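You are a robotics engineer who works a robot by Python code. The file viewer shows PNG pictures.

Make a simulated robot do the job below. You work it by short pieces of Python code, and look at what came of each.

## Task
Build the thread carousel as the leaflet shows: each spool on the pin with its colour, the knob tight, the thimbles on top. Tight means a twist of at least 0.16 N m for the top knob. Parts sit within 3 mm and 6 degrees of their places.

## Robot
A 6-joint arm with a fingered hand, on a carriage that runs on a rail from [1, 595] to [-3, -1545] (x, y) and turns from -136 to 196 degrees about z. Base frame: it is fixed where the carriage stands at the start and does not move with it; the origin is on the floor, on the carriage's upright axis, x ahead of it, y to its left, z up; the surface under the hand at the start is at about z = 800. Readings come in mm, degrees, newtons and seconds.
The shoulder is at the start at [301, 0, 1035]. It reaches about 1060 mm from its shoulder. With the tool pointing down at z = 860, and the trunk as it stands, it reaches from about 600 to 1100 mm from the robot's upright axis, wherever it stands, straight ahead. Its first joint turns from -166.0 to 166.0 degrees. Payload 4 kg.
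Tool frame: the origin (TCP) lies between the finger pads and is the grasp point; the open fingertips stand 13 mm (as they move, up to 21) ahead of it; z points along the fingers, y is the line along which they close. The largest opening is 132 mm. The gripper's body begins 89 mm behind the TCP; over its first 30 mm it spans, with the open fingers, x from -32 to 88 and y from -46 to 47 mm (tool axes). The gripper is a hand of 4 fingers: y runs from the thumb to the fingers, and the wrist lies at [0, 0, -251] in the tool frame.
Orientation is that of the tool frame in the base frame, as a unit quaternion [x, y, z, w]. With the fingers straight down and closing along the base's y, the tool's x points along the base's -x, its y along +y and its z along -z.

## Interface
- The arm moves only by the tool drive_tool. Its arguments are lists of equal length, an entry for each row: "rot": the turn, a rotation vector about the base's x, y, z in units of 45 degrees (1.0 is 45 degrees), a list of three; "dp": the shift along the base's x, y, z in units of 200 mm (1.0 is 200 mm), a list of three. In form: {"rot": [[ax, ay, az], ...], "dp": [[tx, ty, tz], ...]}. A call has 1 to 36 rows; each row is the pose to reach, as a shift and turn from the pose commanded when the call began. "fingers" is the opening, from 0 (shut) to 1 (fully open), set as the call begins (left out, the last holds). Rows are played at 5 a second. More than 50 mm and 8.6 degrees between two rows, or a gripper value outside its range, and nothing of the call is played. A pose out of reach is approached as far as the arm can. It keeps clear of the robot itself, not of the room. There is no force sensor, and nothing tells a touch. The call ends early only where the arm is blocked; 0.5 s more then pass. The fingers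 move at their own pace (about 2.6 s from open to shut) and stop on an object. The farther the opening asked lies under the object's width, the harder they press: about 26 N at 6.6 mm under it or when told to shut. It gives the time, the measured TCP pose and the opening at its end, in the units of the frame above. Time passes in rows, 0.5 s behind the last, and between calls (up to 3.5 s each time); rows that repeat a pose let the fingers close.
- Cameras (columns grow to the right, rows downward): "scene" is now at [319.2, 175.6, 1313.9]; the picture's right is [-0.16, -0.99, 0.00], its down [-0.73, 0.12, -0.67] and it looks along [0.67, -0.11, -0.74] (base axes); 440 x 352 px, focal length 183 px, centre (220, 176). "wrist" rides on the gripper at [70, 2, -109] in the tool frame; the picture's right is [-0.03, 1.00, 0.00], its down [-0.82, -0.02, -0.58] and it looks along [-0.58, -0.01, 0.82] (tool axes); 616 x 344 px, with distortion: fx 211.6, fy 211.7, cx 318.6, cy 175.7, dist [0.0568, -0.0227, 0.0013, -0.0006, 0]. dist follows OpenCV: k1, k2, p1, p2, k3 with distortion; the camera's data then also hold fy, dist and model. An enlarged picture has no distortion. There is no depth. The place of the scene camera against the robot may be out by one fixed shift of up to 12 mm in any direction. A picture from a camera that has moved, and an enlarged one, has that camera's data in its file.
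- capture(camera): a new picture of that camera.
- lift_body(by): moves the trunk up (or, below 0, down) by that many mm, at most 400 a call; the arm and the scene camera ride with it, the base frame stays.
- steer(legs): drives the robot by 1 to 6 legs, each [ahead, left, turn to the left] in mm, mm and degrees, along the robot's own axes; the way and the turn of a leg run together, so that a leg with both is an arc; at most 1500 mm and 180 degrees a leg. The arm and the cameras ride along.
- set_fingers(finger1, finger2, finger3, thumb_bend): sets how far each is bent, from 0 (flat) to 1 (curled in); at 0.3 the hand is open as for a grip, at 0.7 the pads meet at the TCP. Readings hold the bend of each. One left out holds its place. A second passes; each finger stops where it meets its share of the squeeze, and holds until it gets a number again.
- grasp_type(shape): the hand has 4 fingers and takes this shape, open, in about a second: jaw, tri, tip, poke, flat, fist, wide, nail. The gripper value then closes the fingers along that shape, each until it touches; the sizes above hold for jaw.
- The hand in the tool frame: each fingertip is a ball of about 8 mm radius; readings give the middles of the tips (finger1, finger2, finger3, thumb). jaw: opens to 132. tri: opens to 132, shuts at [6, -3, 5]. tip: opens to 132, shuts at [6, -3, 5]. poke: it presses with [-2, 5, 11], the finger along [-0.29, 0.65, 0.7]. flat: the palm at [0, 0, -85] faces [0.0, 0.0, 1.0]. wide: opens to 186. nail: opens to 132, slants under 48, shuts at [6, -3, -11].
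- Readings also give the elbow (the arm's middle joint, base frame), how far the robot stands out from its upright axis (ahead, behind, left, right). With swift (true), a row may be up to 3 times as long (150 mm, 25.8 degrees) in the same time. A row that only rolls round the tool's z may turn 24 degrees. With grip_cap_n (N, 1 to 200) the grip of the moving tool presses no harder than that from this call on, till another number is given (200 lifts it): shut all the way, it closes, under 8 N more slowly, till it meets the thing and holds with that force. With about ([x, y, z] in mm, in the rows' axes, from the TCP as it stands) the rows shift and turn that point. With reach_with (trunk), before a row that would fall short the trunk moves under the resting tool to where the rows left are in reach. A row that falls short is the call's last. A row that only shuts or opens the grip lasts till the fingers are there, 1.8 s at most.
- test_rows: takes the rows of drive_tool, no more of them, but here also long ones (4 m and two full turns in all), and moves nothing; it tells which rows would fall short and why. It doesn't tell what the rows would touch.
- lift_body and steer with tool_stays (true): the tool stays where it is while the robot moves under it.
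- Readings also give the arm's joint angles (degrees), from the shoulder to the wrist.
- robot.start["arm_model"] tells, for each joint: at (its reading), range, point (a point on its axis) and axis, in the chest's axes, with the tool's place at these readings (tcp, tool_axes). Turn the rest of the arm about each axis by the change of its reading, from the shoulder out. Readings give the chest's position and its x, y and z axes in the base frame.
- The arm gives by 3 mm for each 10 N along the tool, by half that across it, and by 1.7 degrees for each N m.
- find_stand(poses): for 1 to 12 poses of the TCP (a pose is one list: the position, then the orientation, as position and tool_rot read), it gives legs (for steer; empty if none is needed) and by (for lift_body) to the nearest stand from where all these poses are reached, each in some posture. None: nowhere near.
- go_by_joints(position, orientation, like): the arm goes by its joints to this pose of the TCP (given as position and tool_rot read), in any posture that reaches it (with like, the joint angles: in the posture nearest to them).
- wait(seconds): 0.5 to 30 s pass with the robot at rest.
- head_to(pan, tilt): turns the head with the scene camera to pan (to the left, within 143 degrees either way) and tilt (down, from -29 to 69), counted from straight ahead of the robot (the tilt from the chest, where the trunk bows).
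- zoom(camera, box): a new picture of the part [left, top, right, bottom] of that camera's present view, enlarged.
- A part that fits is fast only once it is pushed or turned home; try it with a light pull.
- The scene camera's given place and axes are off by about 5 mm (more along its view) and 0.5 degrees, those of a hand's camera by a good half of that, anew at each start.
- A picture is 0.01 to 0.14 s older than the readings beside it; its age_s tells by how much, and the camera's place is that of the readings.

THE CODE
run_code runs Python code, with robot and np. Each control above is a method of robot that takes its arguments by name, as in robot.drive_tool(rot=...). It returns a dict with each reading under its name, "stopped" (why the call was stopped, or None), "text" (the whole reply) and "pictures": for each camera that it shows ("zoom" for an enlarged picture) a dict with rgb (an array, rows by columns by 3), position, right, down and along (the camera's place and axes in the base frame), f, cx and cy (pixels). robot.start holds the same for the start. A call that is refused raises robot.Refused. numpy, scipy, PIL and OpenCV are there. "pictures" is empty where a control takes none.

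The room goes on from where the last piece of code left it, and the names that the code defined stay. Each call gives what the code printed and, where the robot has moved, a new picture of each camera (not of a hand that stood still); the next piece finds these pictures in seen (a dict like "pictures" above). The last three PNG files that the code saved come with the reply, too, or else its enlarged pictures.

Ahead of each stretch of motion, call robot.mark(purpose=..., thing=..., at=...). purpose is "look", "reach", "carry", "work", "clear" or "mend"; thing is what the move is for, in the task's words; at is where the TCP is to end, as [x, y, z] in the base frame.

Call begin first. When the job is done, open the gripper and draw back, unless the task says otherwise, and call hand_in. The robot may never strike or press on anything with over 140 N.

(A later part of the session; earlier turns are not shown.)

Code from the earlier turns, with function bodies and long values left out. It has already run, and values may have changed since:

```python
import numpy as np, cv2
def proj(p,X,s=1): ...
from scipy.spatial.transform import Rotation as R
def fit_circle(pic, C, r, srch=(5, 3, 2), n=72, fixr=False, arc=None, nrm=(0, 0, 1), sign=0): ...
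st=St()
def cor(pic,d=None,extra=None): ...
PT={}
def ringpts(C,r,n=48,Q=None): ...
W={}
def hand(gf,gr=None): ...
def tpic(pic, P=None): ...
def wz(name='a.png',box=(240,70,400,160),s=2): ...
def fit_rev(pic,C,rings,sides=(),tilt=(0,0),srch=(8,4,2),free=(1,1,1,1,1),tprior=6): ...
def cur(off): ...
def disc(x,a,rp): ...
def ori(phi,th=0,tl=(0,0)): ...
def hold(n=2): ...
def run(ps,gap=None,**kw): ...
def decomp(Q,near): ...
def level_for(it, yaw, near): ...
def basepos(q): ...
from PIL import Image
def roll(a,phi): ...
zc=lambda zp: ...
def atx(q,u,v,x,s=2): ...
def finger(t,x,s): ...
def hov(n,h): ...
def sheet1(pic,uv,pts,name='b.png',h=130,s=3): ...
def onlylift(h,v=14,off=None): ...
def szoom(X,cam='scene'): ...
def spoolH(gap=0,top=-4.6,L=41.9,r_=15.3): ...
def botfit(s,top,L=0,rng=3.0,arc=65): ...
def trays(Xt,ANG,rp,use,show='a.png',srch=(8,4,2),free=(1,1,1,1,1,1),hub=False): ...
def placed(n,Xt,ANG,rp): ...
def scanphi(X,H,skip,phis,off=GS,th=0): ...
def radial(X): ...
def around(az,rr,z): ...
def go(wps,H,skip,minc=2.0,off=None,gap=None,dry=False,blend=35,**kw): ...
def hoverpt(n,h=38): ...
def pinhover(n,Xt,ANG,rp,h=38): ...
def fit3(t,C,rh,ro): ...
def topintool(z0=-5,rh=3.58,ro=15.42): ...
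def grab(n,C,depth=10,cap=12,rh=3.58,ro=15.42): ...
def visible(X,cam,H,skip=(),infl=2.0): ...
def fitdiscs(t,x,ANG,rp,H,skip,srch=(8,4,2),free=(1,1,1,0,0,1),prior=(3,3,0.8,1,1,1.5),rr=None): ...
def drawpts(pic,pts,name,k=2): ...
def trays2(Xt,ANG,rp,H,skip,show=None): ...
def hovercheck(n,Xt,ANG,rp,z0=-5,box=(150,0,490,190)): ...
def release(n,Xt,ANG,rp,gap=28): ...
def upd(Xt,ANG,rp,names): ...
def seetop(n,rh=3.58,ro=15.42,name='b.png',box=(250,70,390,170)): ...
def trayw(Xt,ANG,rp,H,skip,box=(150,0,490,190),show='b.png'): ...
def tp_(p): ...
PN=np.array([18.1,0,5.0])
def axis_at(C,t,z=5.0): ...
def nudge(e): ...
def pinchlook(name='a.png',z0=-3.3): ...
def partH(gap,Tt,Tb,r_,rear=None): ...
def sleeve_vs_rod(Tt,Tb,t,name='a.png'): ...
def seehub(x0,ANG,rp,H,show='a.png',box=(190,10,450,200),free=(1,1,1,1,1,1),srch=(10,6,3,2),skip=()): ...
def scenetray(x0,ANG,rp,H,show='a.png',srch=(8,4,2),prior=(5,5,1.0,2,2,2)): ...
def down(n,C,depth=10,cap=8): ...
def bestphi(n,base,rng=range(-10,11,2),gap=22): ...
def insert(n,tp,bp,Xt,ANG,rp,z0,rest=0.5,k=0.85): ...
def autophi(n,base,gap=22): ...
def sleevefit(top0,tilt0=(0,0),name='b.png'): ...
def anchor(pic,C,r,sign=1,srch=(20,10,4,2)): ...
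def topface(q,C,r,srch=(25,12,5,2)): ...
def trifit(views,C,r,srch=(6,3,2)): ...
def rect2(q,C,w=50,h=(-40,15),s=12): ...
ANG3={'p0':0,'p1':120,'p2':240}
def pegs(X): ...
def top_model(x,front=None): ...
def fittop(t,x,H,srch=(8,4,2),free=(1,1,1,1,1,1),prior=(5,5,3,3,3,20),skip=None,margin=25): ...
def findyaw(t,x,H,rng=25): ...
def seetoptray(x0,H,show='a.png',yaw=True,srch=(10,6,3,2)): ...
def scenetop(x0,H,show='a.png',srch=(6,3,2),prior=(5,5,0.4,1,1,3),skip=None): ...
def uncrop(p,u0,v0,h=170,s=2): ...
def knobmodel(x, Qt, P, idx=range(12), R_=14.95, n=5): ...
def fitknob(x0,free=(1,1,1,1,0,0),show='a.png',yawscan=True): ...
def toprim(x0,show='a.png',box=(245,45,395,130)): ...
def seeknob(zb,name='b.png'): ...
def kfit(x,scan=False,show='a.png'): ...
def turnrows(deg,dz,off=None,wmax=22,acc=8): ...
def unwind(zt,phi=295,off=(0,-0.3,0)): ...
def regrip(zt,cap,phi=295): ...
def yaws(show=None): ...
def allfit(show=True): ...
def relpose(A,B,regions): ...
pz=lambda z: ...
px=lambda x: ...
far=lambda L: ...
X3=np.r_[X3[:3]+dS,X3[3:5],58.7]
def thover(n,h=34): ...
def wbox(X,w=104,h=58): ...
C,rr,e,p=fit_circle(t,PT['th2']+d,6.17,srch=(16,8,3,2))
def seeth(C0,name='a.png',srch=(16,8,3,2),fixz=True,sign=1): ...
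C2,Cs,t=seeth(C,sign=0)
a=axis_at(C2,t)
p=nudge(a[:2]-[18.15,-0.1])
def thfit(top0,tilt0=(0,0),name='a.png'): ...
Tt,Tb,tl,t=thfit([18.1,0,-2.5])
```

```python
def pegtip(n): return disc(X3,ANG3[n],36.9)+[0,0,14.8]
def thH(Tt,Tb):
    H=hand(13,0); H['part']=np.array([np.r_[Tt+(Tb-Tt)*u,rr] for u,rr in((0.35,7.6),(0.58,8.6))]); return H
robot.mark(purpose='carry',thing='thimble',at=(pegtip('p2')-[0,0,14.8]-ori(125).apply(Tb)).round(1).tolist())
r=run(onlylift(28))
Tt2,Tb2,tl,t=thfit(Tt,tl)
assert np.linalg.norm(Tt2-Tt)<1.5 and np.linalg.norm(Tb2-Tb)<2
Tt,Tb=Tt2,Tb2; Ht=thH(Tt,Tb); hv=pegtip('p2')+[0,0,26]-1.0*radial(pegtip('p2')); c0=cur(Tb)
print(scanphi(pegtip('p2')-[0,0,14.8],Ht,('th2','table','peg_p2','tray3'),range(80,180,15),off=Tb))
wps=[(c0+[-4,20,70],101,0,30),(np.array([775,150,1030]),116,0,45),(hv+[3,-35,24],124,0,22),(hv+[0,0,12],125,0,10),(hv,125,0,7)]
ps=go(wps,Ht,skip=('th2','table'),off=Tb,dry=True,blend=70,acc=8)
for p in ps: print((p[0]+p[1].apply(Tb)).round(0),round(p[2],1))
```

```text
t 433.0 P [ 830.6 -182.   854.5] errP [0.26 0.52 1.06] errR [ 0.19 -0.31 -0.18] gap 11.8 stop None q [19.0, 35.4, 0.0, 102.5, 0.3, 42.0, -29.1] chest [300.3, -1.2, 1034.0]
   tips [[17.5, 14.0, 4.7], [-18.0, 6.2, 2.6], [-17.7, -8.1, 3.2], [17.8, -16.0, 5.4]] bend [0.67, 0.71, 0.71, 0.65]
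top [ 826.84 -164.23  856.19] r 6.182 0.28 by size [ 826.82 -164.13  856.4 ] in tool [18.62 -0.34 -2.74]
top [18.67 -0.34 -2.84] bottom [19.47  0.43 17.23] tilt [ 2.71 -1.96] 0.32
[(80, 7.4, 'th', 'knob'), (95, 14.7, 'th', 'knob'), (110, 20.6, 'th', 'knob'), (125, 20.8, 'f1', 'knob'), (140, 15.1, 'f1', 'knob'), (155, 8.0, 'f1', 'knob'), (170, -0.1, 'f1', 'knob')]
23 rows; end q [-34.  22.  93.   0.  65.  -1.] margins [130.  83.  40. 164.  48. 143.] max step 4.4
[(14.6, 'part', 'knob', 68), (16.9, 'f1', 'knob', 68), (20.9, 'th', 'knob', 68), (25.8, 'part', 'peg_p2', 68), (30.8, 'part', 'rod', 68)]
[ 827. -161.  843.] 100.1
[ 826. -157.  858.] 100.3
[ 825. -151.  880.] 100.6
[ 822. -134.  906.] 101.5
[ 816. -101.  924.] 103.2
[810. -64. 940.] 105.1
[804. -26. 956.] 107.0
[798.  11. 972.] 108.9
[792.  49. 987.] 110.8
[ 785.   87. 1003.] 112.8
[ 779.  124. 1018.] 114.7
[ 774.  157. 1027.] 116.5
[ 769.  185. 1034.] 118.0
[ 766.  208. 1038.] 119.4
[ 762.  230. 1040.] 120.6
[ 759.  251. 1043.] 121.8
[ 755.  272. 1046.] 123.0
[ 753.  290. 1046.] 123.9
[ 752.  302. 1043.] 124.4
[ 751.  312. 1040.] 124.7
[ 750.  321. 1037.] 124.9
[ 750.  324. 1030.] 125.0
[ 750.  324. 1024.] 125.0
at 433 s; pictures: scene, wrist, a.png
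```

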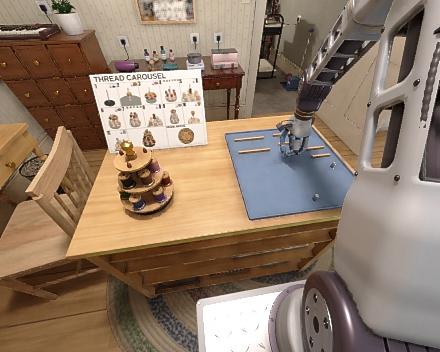

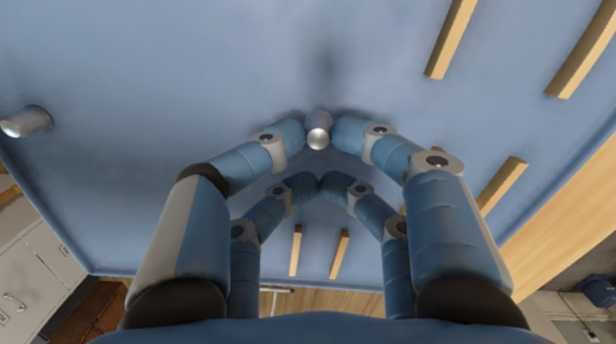

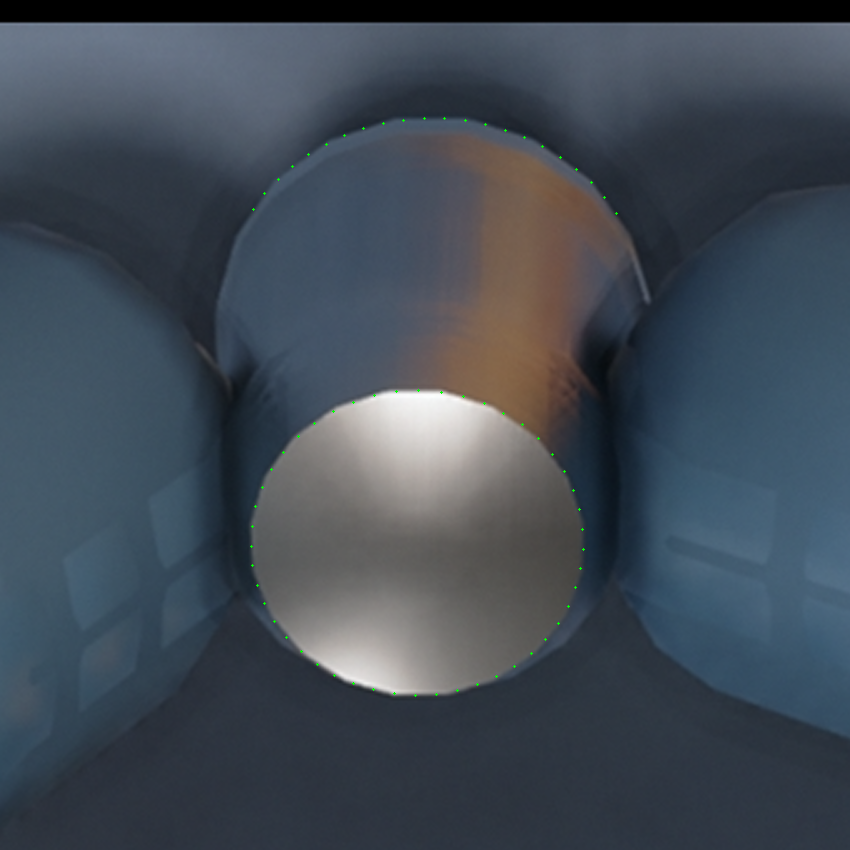

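```python
wps=[(c0+[-4,20,70],101,0,30),(np.array([775,150,1030]),113,0,45),(hv+[3,-35,20],118,0,22),(hv+[0,0,10],119,0,10),(hv,119,0,7)]
r=go(wps,Ht,skip=('th2','table'),off=Tb,blend=70,acc=8)
Tt2,Tb2,tl,t=thfit(Tt,tl)
def seepeg(n,name='b.png'):
    P0=pegtip(n); zp=wz(None,wbox(P0+[0,0,4])); t=tpic(zp); d=t['position']-cor(zp)['position']; best=None
    for d_ in(d*[1,1,0],-1.3*radial(P0),np.zeros(3)):
        C,rr,e,p=fit_circle(t,P0+d_-[0,0,0.2],1.85,srch=(10,5,3,2),n=36,fixr=True)
        if best is None or e<best[1]: best=(C,e,p)
    C,e,p=best; print('peg tip (cmd)',C.round(2),round(e,2),'expected',P0.round(2))
    drawpts(zp,np.vstack([p,proj(t,ringpts(C-[0,0,14.8],5.4,24))]),name); return C,t
Cp,t=seepeg('p2'); print('thimble bottom (cmd)',(st.P+t['Qt'].apply(Tb2)).round(2))
s=szoom(pegtip('p2')+[0,0,15]); Image.fromarray(rect2(cor(s),pegtip('p2'),w=70,h=(-20,55),s=10)).save('c.png')
```

```text
23 rows; end q [-34.  22.  93.   0.  65.   5.] margins [130.  83.  40. 164.  48. 143.] max step 4.3
[(14.6, 'part', 'knob', 68), (18.3, 'f1', 'knob', 68), (19.5, 'th', 'knob', 68), (25.8, 'part', 'peg_p2', 68), (30.8, 'part', 'rod', 68)]
t 437.9 P [ 760.6  306.1 1041.6] errP [ 1.8  -0.28  0.5 ] errR [-0.04  0.16 -0.18] gap 12.2 stop None q [-33.6, 21.8, 0.0, 92.9, 0.1, 65.5, 4.9] chest [300.4, -1.2, 1034.0]
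   tips [[17.5, 14.0, 4.7], [-18.0, 6.2, 2.6], [-17.7, -8.1, 3.2], [18.2, -13.8, 4.5]] bend [0.66, 0.71, 0.71, 0.65]
top [ 750.6   323.14 1043.94] r 6.173 0.36 by size [ 750.58  323.16 1044.  ] in tool [18.63  0.85 -2.83]
top [18.65  0.85 -2.86] bottom [19.35  0.08 17.22] tilt [0.62 3.11] 0.53
peg tip (cmd) [749.62 323.91 997.68] 0.48 expected [750.55 324.2  997.88]
thimble bottom (cmd) [ 749.5   323.37 1023.9 ]
at 438 s; pictures: scene, wrist, a.png, b.png, c.png
```

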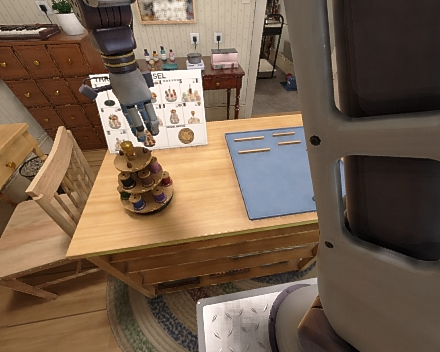

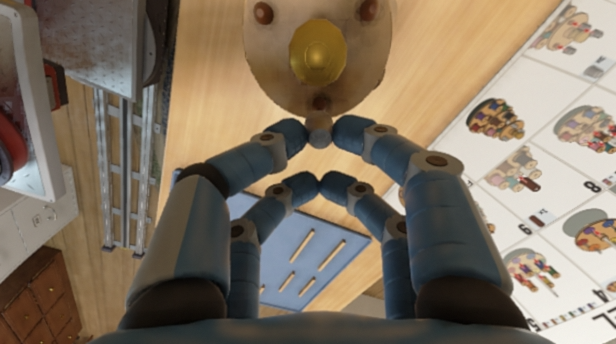

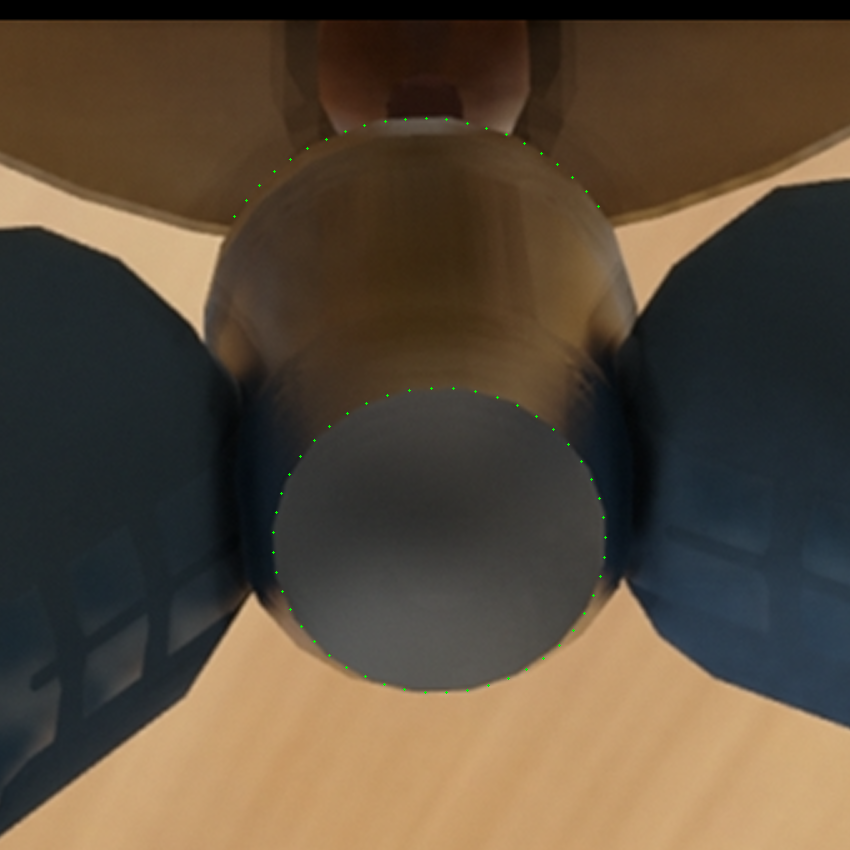

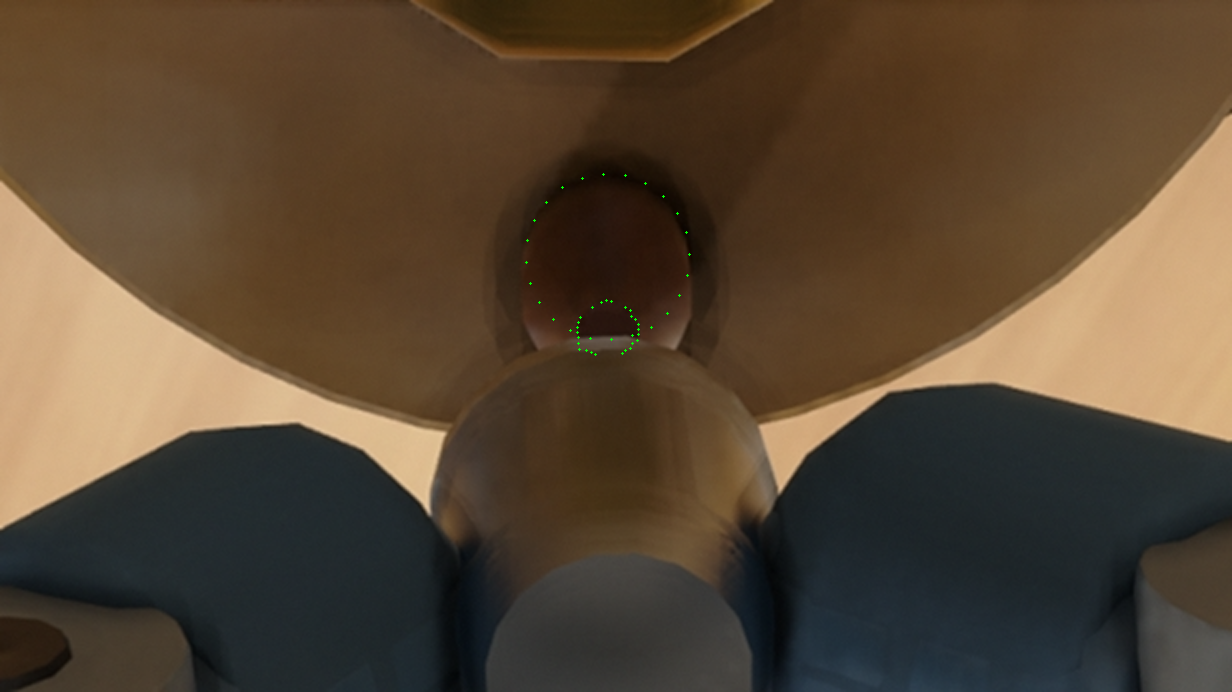

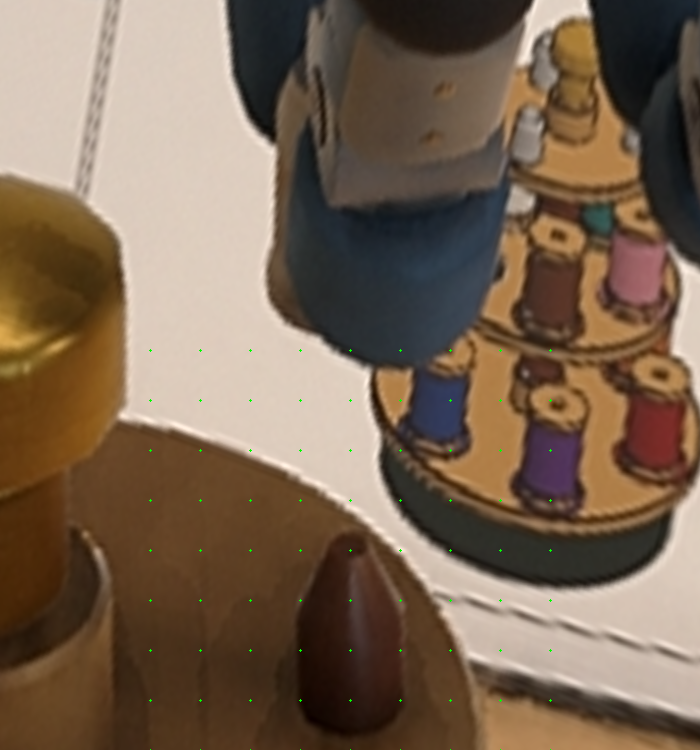

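```python
Tt,Tb=Tt2,Tb2
def setdown(Cp,t,Tt,Tb,n,skip):
    mid=st.P+t['Qt'].apply(0.75*Tb+0.25*Tt); e=Cp-mid; e[2]=0; c0=cur(Tb); zt=Cp[2]-14.8+0.3
    wps=[(c0+e+[0,0,-16],st.phi,0,10),(np.r_[(c0+e)[:2],zt+14],st.phi,0,7),(np.r_[(c0+e)[:2],zt],st.phi,0,4.5)]
    print('correction',e.round(2)); return go(wps,thH(Tt,Tb),skip=skip+('table','peg_'+n,'tray3'),off=Tb,blend=5,acc=5)
r=setdown(Cp,t,Tt,Tb,'p2',('th2',))
Tt3,Tb3,tl,t=thfit(Tt,tl)
s=szoom(pegtip('p2')); Image.fromarray(rect2(cor(s),pegtip('p2'),w=70,h=(-30,30),s=12)).save('c.png')
```

```text
correction [-0.15  0.6   0.  ]
7 rows; end q [-34.  24.  96.   0.  60.   5.] margins [130.  94.  51. 164.  50. 167.] max step 1.2
[(13.9, 'part', 'knob', 5), (16.8, 'f1', 'knob', 6), (18.1, 'th', 'knob', 5), (23.2, 'part', 'sleeveR', 20), (24.0, 'part', 'rod', 15)]
t 439.6 P [ 759.1  307.6 1000.5] errP [0.46 0.62 0.11] errR [ 0.02  0.26 -0.18] gap 12.2 stop None q [-33.8, 23.8, 0.0, 96.5, 0.1, 59.9, 5.0] chest [300.4, -1.2, 1034.0]
   tips [[17.5, 14.0, 4.7], [-18.0, 6.2, 2.6], [-17.7, -8.1, 3.2], [18.2, -13.8, 4.5]] bend [0.66, 0.71, 0.71, 0.65]
top [ 750.44  323.71 1003.25] r 6.179 0.34 by size [ 750.4   323.77 1003.41] in tool [18.62  0.84 -2.82]
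top [18.65  0.84 -2.9 ] bottom [19.17  0.17 17.18] tilt [0.37 2.69] 0.75
at 440 s; pictures: scene, wrist, a.png, c.png
```

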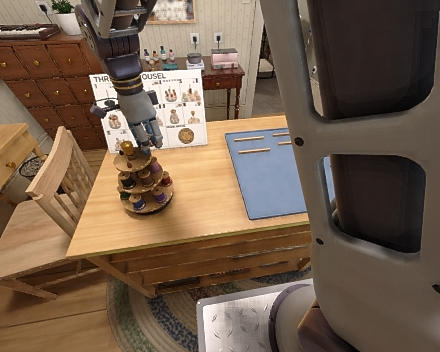

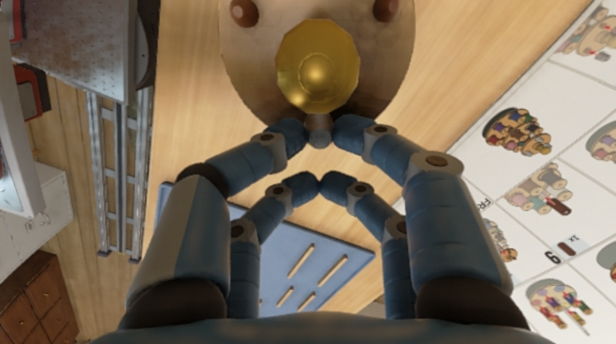

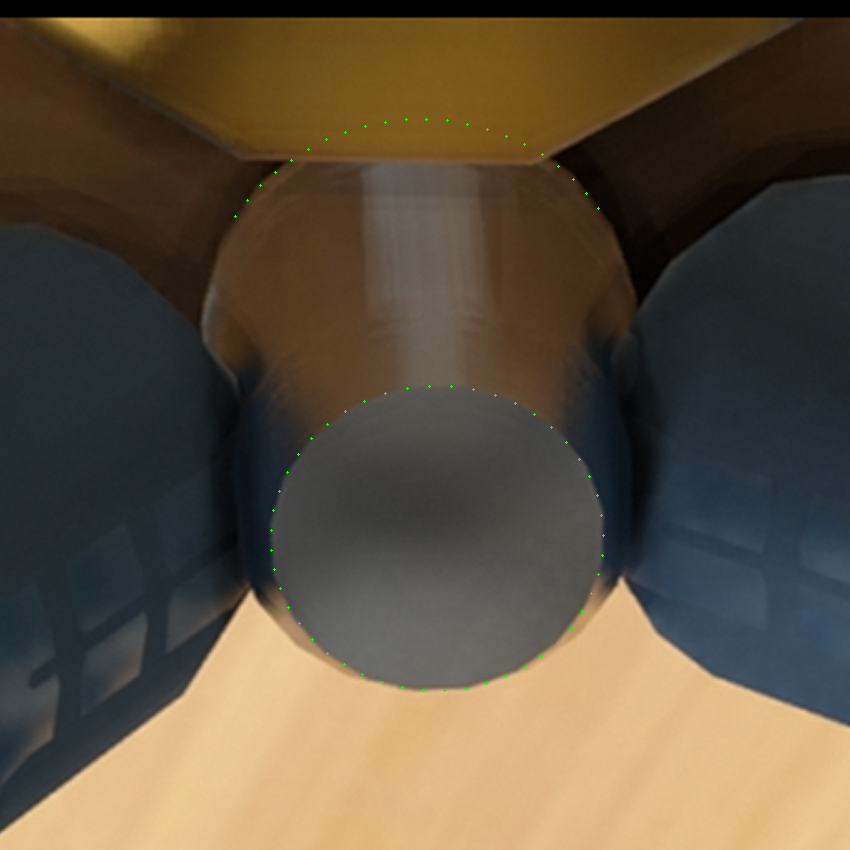

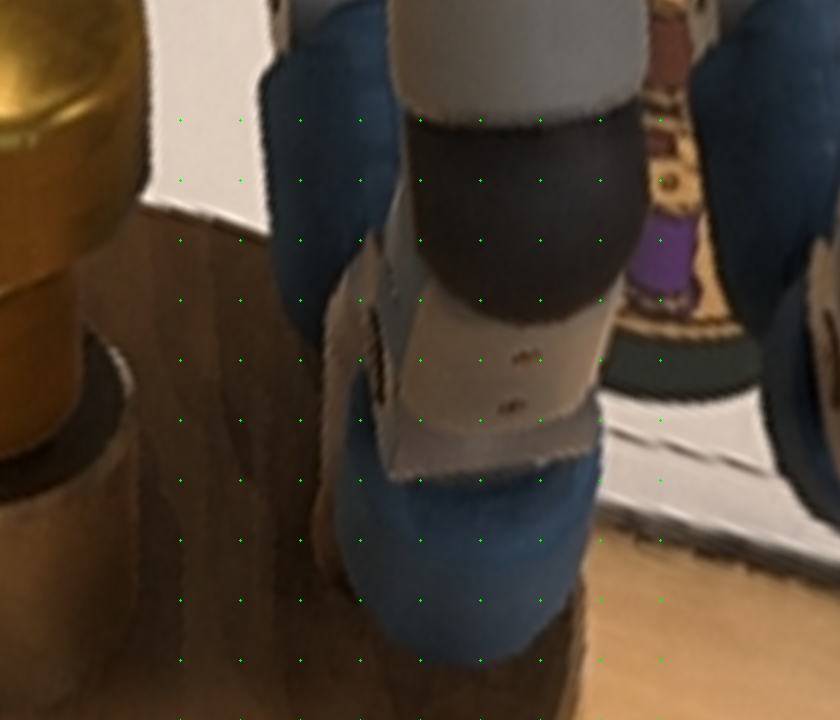

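```python
print(W['rim'][:3],len(W['rim']))
Hq=hand(27)
for n in('th0','th1'):
    print(n,[(a,b,d) for a,b,c,d in scanphi(PT[n]-[0,0,7.5],Hq,(n,'table'),range(-40,240,20),off=PN)])
for n,ph in(('p0',range(209,270,10)),('p1',range(-31,30,10))):
    print(n,scanphi(pegtip(n)-[0,0,2],Hq,('table','peg_'+n,'tray3'),ph,off=PN))
```

```text
[(np.int64(590), 39.5, 3.7, np.float64(801.357924429513), np.float64(813.857924429513)), (np.int64(594), 39.5, 3.7, np.float64(801.357924429513), np.float64(813.857924429513)), (np.int64(598), 39.5, 3.7, np.float64(801.357924429513), np.float64(813.857924429513))] 333
th0 [(-40, -2.4, 'rim'), (-20, -2.4, 'rim'), (0, -2.4, 'rim'), (20, -2.4, 'rim'), (40, -2.4, 'rim'), (60, -2.4, 'rim'), (80, 2.1, 'rim'), (100, 6.9, 'rim'), (120, 9.2, 'rim'), (140, 14.0, 'rim'), (160, 20.8, 'rim'), (180, 28.1, 'rim'), (200, 20.8, 'rim'), (220, 14.0, 'rim')]
th1 [(-40, 13.1, 'rim'), (-20, 9.4, 'rim'), (0, 8.2, 'rim'), (20, -0.2, 'rim'), (40, -2.2, 'rim'), (60, -2.2, 'rim'), (80, -2.2, 'rim'), (100, -2.2, 'rim'), (120, -2.2, 'rim'), (140, -2.2, 'rim'), (160, -0.2, 'rim'), (180, 8.2, 'rim'), (200, 9.5, 'rim'), (220, 13.1, 'rim')]
p0 [(209, 11.7, 'th', 'knob'), (219, 16.4, 'th', 'knob'), (229, 20.6, 'th', 'knob'), (239, 23.7, 'f1', 'knob'), (249, 19.9, 'f1', 'knob'), (259, 15.6, 'f1', 'knob'), (269, 10.7, 'f1', 'knob')]
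p1 [(-31, 11.1, 'th', 'knob'), (-21, 16.1, 'th', 'knob'), (-11, 20.3, 'th', 'knob'), (-1, 24.2, 'th', 'knob'), (9, 21.0, 'f1', 'knob'), (19, 16.8, 'f1', 'knob'), (29, 11.9, 'f1', 'knob')]
at 440 s; pictures: none, as the robot has not moved
```

```python
def thworld(n,peg):
    c=pegtip(peg); W[n]=[(c[0],c[1],9.1,983,986),(c[0],c[1],8.2,983,1003.3)]
def release(n,peg):
    robot.mark(purpose='clear',thing='thimble',at=(st.P+[0,0,30]).round(1).tolist())
    r=run(hold(2),gap=28); thworld(n,peg)
    return seeth(pegtip(peg)+[0,0,5.3]-1.0*radial(pegtip(peg)),sign=0)
C,Cs,t=release('th2','p2')
c0=cur(PN); hv=thover('th1')
wps=[(c0+[0,0,16],119,0,12),(c0+[2,-8,44],120,0,25),(np.array([770,100,1020]),146,0,45),(hv+[-2,25,55],192,0,42),(hv+[0,0,22],195,0,18),(hv,195,0,10)]
ps=go(wps,hand(28),skip=('table',),off=PN,dry=True,blend=60,acc=9)
for p in ps: print((p[0]+p[1].apply(PN)).round(0),round(p[2],1))
```

```text
t 441.2 P [ 759.2  307.7 1000.7] errP [0.56 0.72 0.31] errR [ 0.06  0.1  -0.18] gap 29.0 stop None q [-33.8, 23.8, 0.0, 96.4, 0.1, 59.9, 5.0] chest [300.3, -1.2, 1034.0]
   tips [[18.1, 22.5, 5.8], [-17.3, 21.8, 4.7], [-17.5, -21.2, 5.2], [17.8, -22.5, 4.3]] bend [0.61, 0.62, 0.62, 0.61]
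top [ 749.76  323.42 1003.18] r 6.194 0.24 by size [ 749.67  323.6  1003.59] in tool [18.69  0.1  -2.74]
24 rows; end q [  35.   37.   97.    0.   46. -140.] margins [129.  81.  37. 164.  50.  32.] max step 9.1
[(3.9, 'f1', 'th2', 0), (6.4, 'th', 'th2', 0), (6.6, 'f1', 'tray3', 0), (6.6, 'th', 'tray3', 0), (8.2, 'f1', 'peg_p2', 0)]
[ 750.  323. 1003.] 119.0
[ 750.  321. 1019.] 119.3
[ 752.  309. 1038.] 120.7
[ 755.  277. 1036.] 124.6
[ 758.  238. 1032.] 129.3
[ 762.  198. 1029.] 134.1
[ 765.  158. 1025.] 138.9
[ 768.  118. 1021.] 143.7
[ 769.   79. 1014.] 148.3
[ 769.   40. 1005.] 152.7
[768.   0. 995.] 157.0
[767. -39. 986.] 161.3
[766. -78. 976.] 165.6
[ 765. -117.  966.] 169.9
[ 764. -156.  957.] 174.2
[ 763. -195.  947.] 178.5
[ 762. -234.  937.] 182.8
[ 761. -273.  928.] 187.1
[ 761. -305.  920.] 190.6
[ 761. -325.  907.] 192.9
[ 762. -336.  893.] 194.2
[ 762. -342.  879.] 194.9
[ 762. -343.  869.] 195.0
[ 762. -343.  862.] 195.0
at 441 s; pictures: scene, wrist, a.png
```

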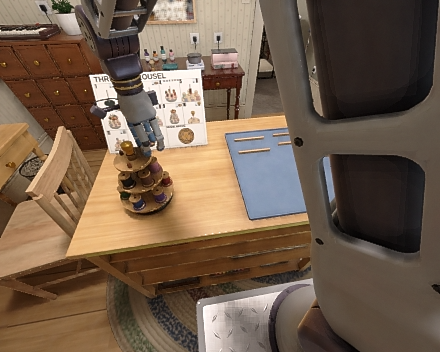

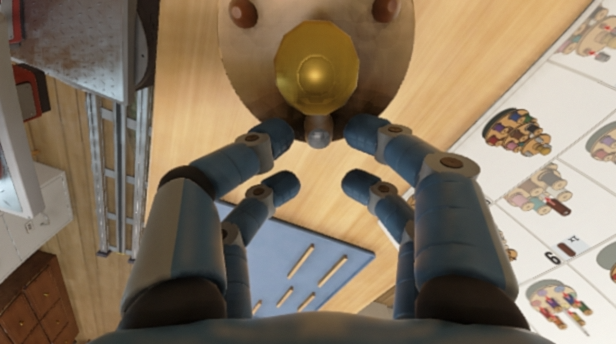

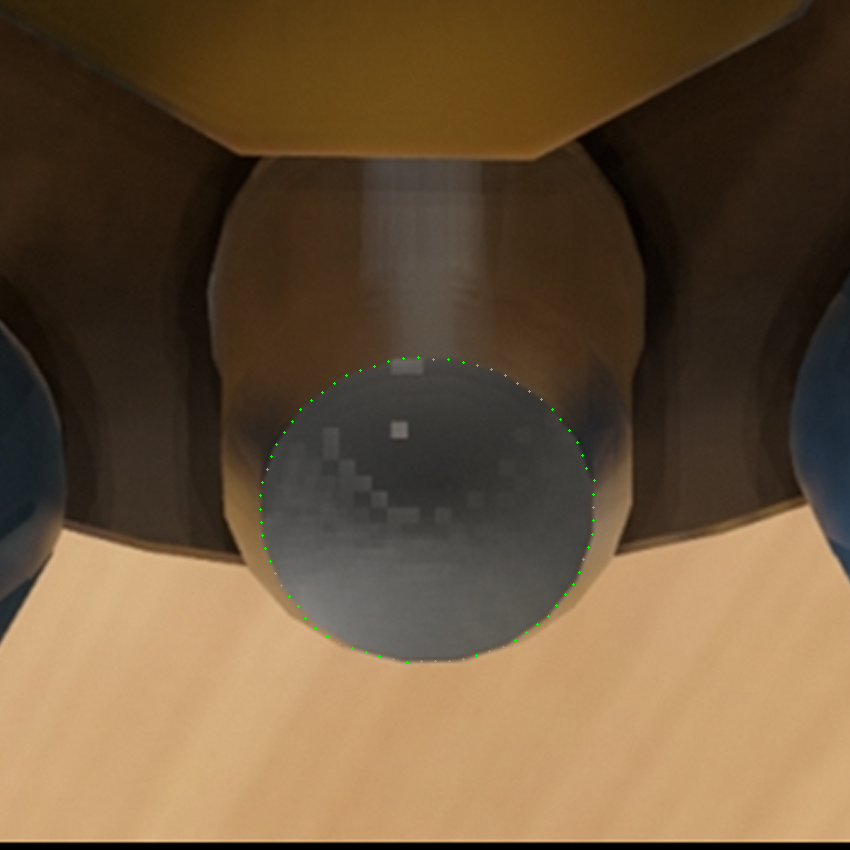

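```python
robot.mark(purpose='reach',thing='thimble',at=(PT['th1']-[0,0,7.5]-ori(195).apply(PN)).round(1).tolist())
r=run(ps); assert not r['stopped']
C,Cs,t=seeth(PT['th1']-1.3*radial(PT['th1']),sign=0)
```

```text
t 446.5 P [ 780.9 -336.6  867.1] errP [1.02 1.25 0.22] errR [ 0.13 -0.1  -0.07] gap 29.0 stop None q [35.2, 36.9, 0.0, 96.8, 0.3, 46.2, -140.3] chest [300.3, -1.2, 1034.0]
   tips [[18.1, 22.5, 5.8], [-17.3, 21.8, 4.7], [-17.5, -21.2, 5.2], [17.8, -22.5, 4.3]] bend [0.61, 0.62, 0.62, 0.61]
top [ 761.28 -344.04  827.88] r 6.138 0.17 by size [ 761.55 -343.98  827.1 ] in tool [19.67 -1.25 38.95]
at 446 s; pictures: scene, wrist, a.png
```

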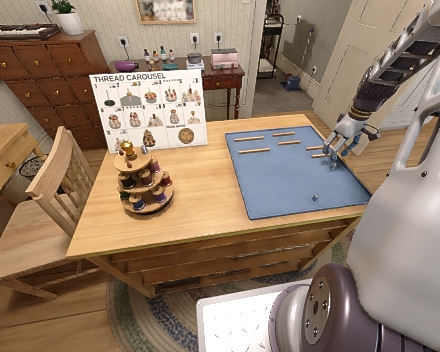

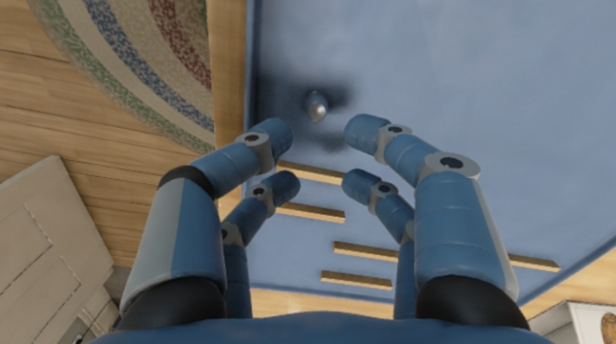

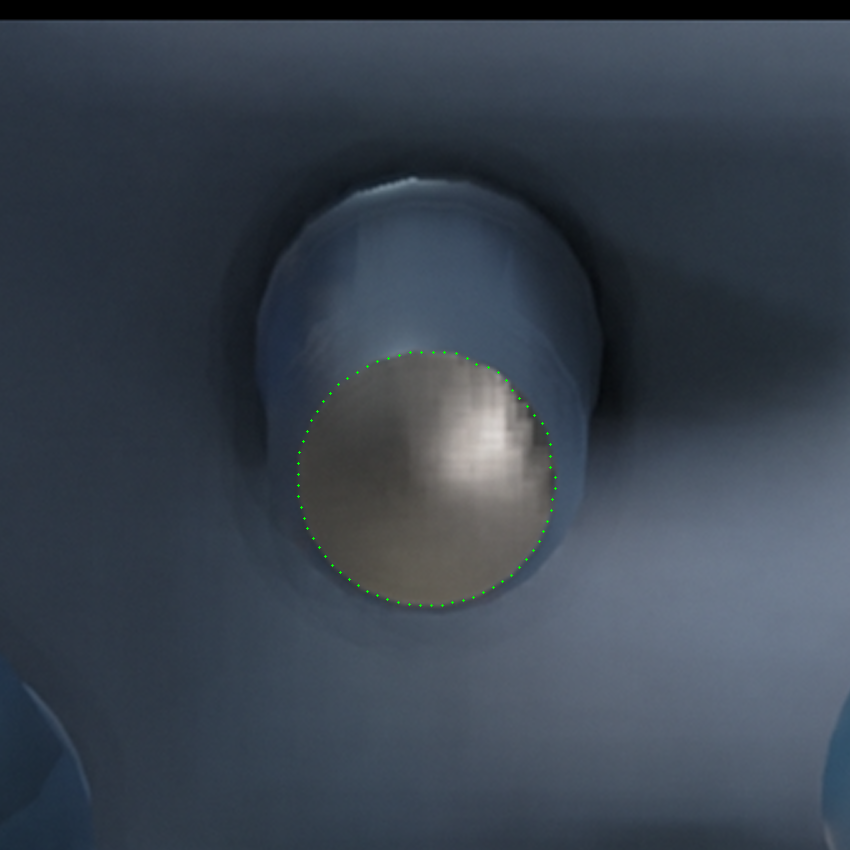

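```python
def pinch(C,n):
    go([(C-[0,0,7.5]-0.3*radial(C),st.phi,0,14)],hand(28),skip=(n,'table'),off=PN,acc=8)
    C2,Cs,t=seeth(C,sign=0,name=None); a=axis_at(C2,t); print('axis at tips',a.round(2))
    assert np.linalg.norm(Cs-C2)<1.6 and np.hypot(a[0]-18,a[1])<3
    e=a[:2]-[18.0,-0.1]; p=nudge(e) if np.linalg.norm(e)>0.4 else hold(1)
    run(p*7,gap=7.5,grip_cap_n=5)
    return thfit([18.1,0,-2.5])
Tt,Tb,tl,t=pinch((C+Cs)/2*[1,1,0]+[0,0,827.7],'th1')
```

```text
5 rows; end q [  35.   40.   98.    0.   42. -140.] margins [129.  78.  49. 164.  69.  32.] max step 1.3
[(8.0, 'th', 'rim', 14), (15.3, 'f3', 'rim', 14), (50.4, 'f1', 'rim', 14), (54.5, 'f3', 'sticks', 14), (59.7, 'f2', 'rim', 14)]
t 448.0 P [ 780.  -337.7  825.8] errP [1.34 1.45 0.6 ] errR [ 0.13 -0.1  -0.07] gap 29.0 stop None q [35.3, 40.6, 0.0, 97.8, 0.3, 41.5, -140.4] chest [300.4, -1.2, 1034.0]
   tips [[18.1, 22.5, 5.8], [-17.3, 21.8, 4.7], [-17.5, -21.2, 5.2], [17.8, -22.5, 4.3]] bend [0.61, 0.62, 0.62, 0.61]
top [ 760.87 -344.75  827.7 ] r 6.157 0.25 by size [ 760.97 -344.73  827.48] in tool [18.62 -0.83 -2.59]
axis at tips [18.66 -0.84  5.  ]
t 450.1 P [ 780.  -338.3  824.2] errP [ 1.79  1.73 -1.  ] errR [ 0.13 -0.1  -0.07] gap 13.0 stop None q [35.4, 40.6, 0.0, 97.7, 0.3, 41.5, -140.5] chest [300.3, -1.2, 1034.0]
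   tips [[18.3, 13.6, 4.8], [-17.7, 6.3, 3.0], [-18.8, -7.8, 1.3], [18.5, -13.8, 4.9]] bend [0.67, 0.71, 0.71, 0.65]
top [ 761.86 -344.32  827.7 ] r 6.269 0.25 by size [ 761.04 -344.52  829.39] in tool [16.9   0.04 -2.56]
top [17.32  0.05 -3.41] bottom [17.68  0.53 16.68] tilt [1.2  1.17] 1.16
at 450 s; pictures: scene, wrist, a.png
```

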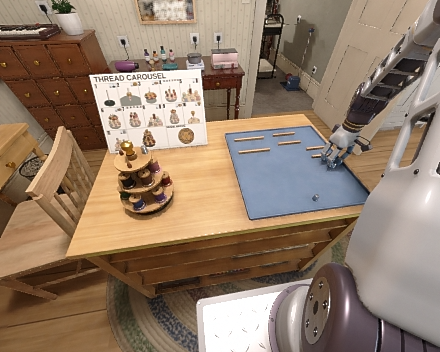

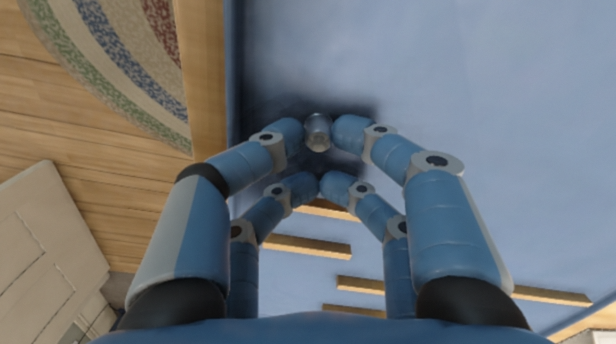

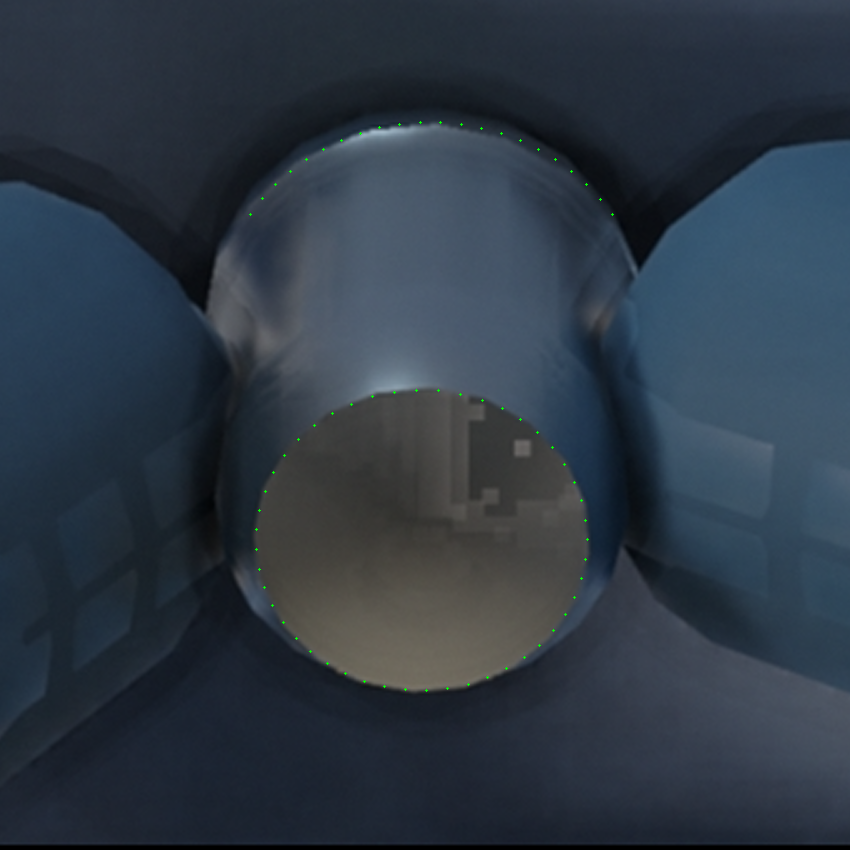

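```python
robot.mark(purpose='carry',thing='thimble',at=(pegtip('p0')-[0,0,14.8]-ori(236).apply(Tb)).round(1).tolist())
r=run(onlylift(28))
Tt2,Tb2,tl,t=thfit(Tt,tl)
assert np.linalg.norm(Tt2-Tt)<1.8 and np.linalg.norm(Tb2-Tb)<2.2
Tt,Tb=Tt2,Tb2; Ht=thH(Tt,Tb); hv=pegtip('p0')+[0,0,26]-1.0*radial(pegtip('p0')); c0=cur(Tb)
wps=[(c0+[2,20,70],196,0,30),(np.array([785,150,1035]),222,0,45),(hv+[20,-45,30],234,0,22),(hv+[0,0,14],236,0,10),(hv,236,0,7)]
ps=go(wps,Ht,skip=('th1','table'),off=Tb,dry=True,blend=70,acc=8,minc=10)
for p in ps: print((p[0]+p[1].apply(Tb)).round(0),round(p[2],1))
```

```text
t 451.4 P [ 779.2 -340.2  853. ] errP [ 0.99 -0.17 -0.2 ] errR [ 0.14 -0.21 -0.07] gap 13.0 stop None q [35.5, 38.1, 0.0, 97.0, 0.3, 44.7, -140.6] chest [300.4, -1.2, 1034.0]
   tips [[18.3, 13.6, 4.8], [-17.7, 6.3, 3.0], [-18.8, -7.8, 1.3], [18.5, -13.8, 4.9]] bend [0.67, 0.71, 0.71, 0.65]
top [ 761.43 -344.41  856.61] r 6.216 0.28 by size [ 761.05 -344.5   857.39] in tool [17.34  0.05 -3.47]
top [17.53  0.06 -3.86] bottom [18.5   0.25 16.21] tilt [-0.09  2.63] 0.27
32 rows; end q [ -41.   30.   80.    0.   70. -105.] margins [123.  81.  39. 164.  42.  32.] max step 4.6
[(12.3, 'part', 'knob', 95), (15.1, 'th', 'knob', 95), (16.1, 'f1', 'knob', 95), (25.8, 'part', 'peg_p0', 95), (28.7, 'part', 'rod', 95)]
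[ 760. -343.  844.] 195.1
[ 761. -339.  857.] 195.3
[ 761. -333.  879.] 195.6
[ 763. -317.  903.] 196.4
[ 764. -284.  918.] 198.2
[ 766. -245.  928.] 200.3
[ 768. -207.  939.] 202.5
[ 770. -168.  949.] 204.6
[ 772. -129.  960.] 206.7
[773. -91. 970.] 208.8
[775. -52. 980.] 210.9
[777. -14. 991.] 213.0
[ 779.   25. 1001.] 215.2
[ 781.   64. 1012.] 217.3
[ 783.  102. 1022.] 219.4
[ 783.  138. 1030.] 221.4
[ 783.  169. 1035.] 223.3
[ 782.  195. 1039.] 224.8
[ 780.  218. 1042.] 226.2
[ 779.  239. 1044.] 227.5
[ 777.  260. 1046.] 228.8
[ 776.  280. 1048.] 230.1
[ 774.  301. 1050.] 231.4
[ 773.  322. 1052.] 232.7
[ 770.  340. 1052.] 233.7
[ 766.  353. 1049.] 234.4
[ 762.  363. 1047.] 234.9
[ 759.  371. 1044.] 235.3
[ 755.  379. 1041.] 235.6
[ 752.  386. 1036.] 236.0
[ 751.  387. 1029.] 236.0
[ 751.  387. 1024.] 236.0
at 451 s; pictures: scene, wrist, a.png
```

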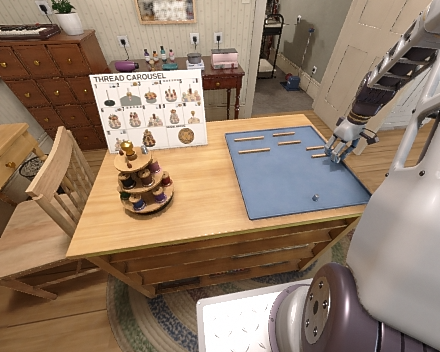

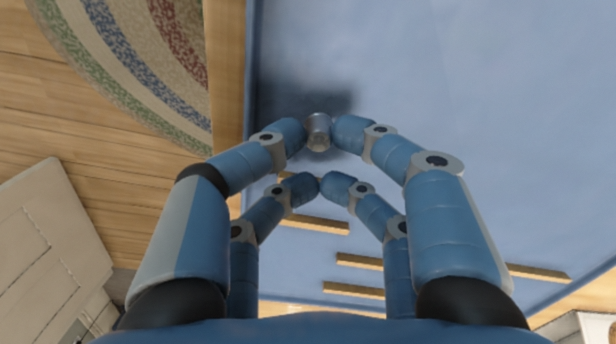

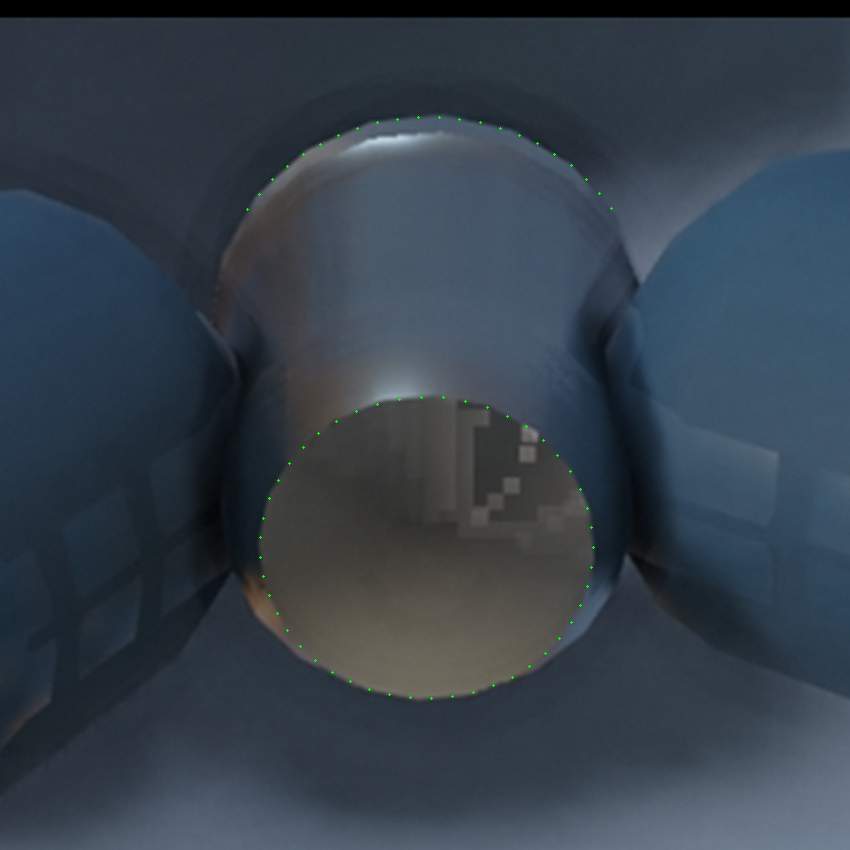

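```python
r=run(ps); assert not r['stopped']
Tt2,Tb2,tl,t=thfit(Tt,tl)
Cp,t=seepeg('p0'); print('thimble bottom (cmd)',(st.P+t['Qt'].apply(Tb2)).round(2))
s=szoom(pegtip('p0')+[0,0,15]); Image.fromarray(rect2(cor(s),pegtip('p0'),w=70,h=(-20,55),s=10)).save('c.png')
```

```text
t 458.2 P [ 763.5  400.2 1041. ] errP [ 1.71 -2.44  1.06] errR [-0.1  -0.05 -0.05] gap 12.1 stop None q [-41.0, 29.7, 0.0, 80.3, -0.1, 70.0, -104.8] chest [300.3, -1.2, 1034.0]
   tips [[18.0, 14.8, 5.0], [-17.7, 6.3, 3.0], [-18.8, -7.8, 1.3], [18.5, -13.8, 4.9]] bend [0.66, 0.71, 0.71, 0.66]
top [ 751.21  388.78 1043.8 ] r 6.17 0.33 by size [ 751.21  388.78 1043.79] in tool [17.41  0.96 -3.89]
top [17.41  0.96 -3.89] bottom [18.45  0.43 16.18] tilt [-3.32  0.23] 0.25
peg tip (cmd) [750.15 388.4  997.52] 0.23 expected [752.   388.1  997.72]
thimble bottom (cmd) [ 751.13  387.62 1023.73]
at 458 s; pictures: scene, wrist, a.png, b.png, c.png
```

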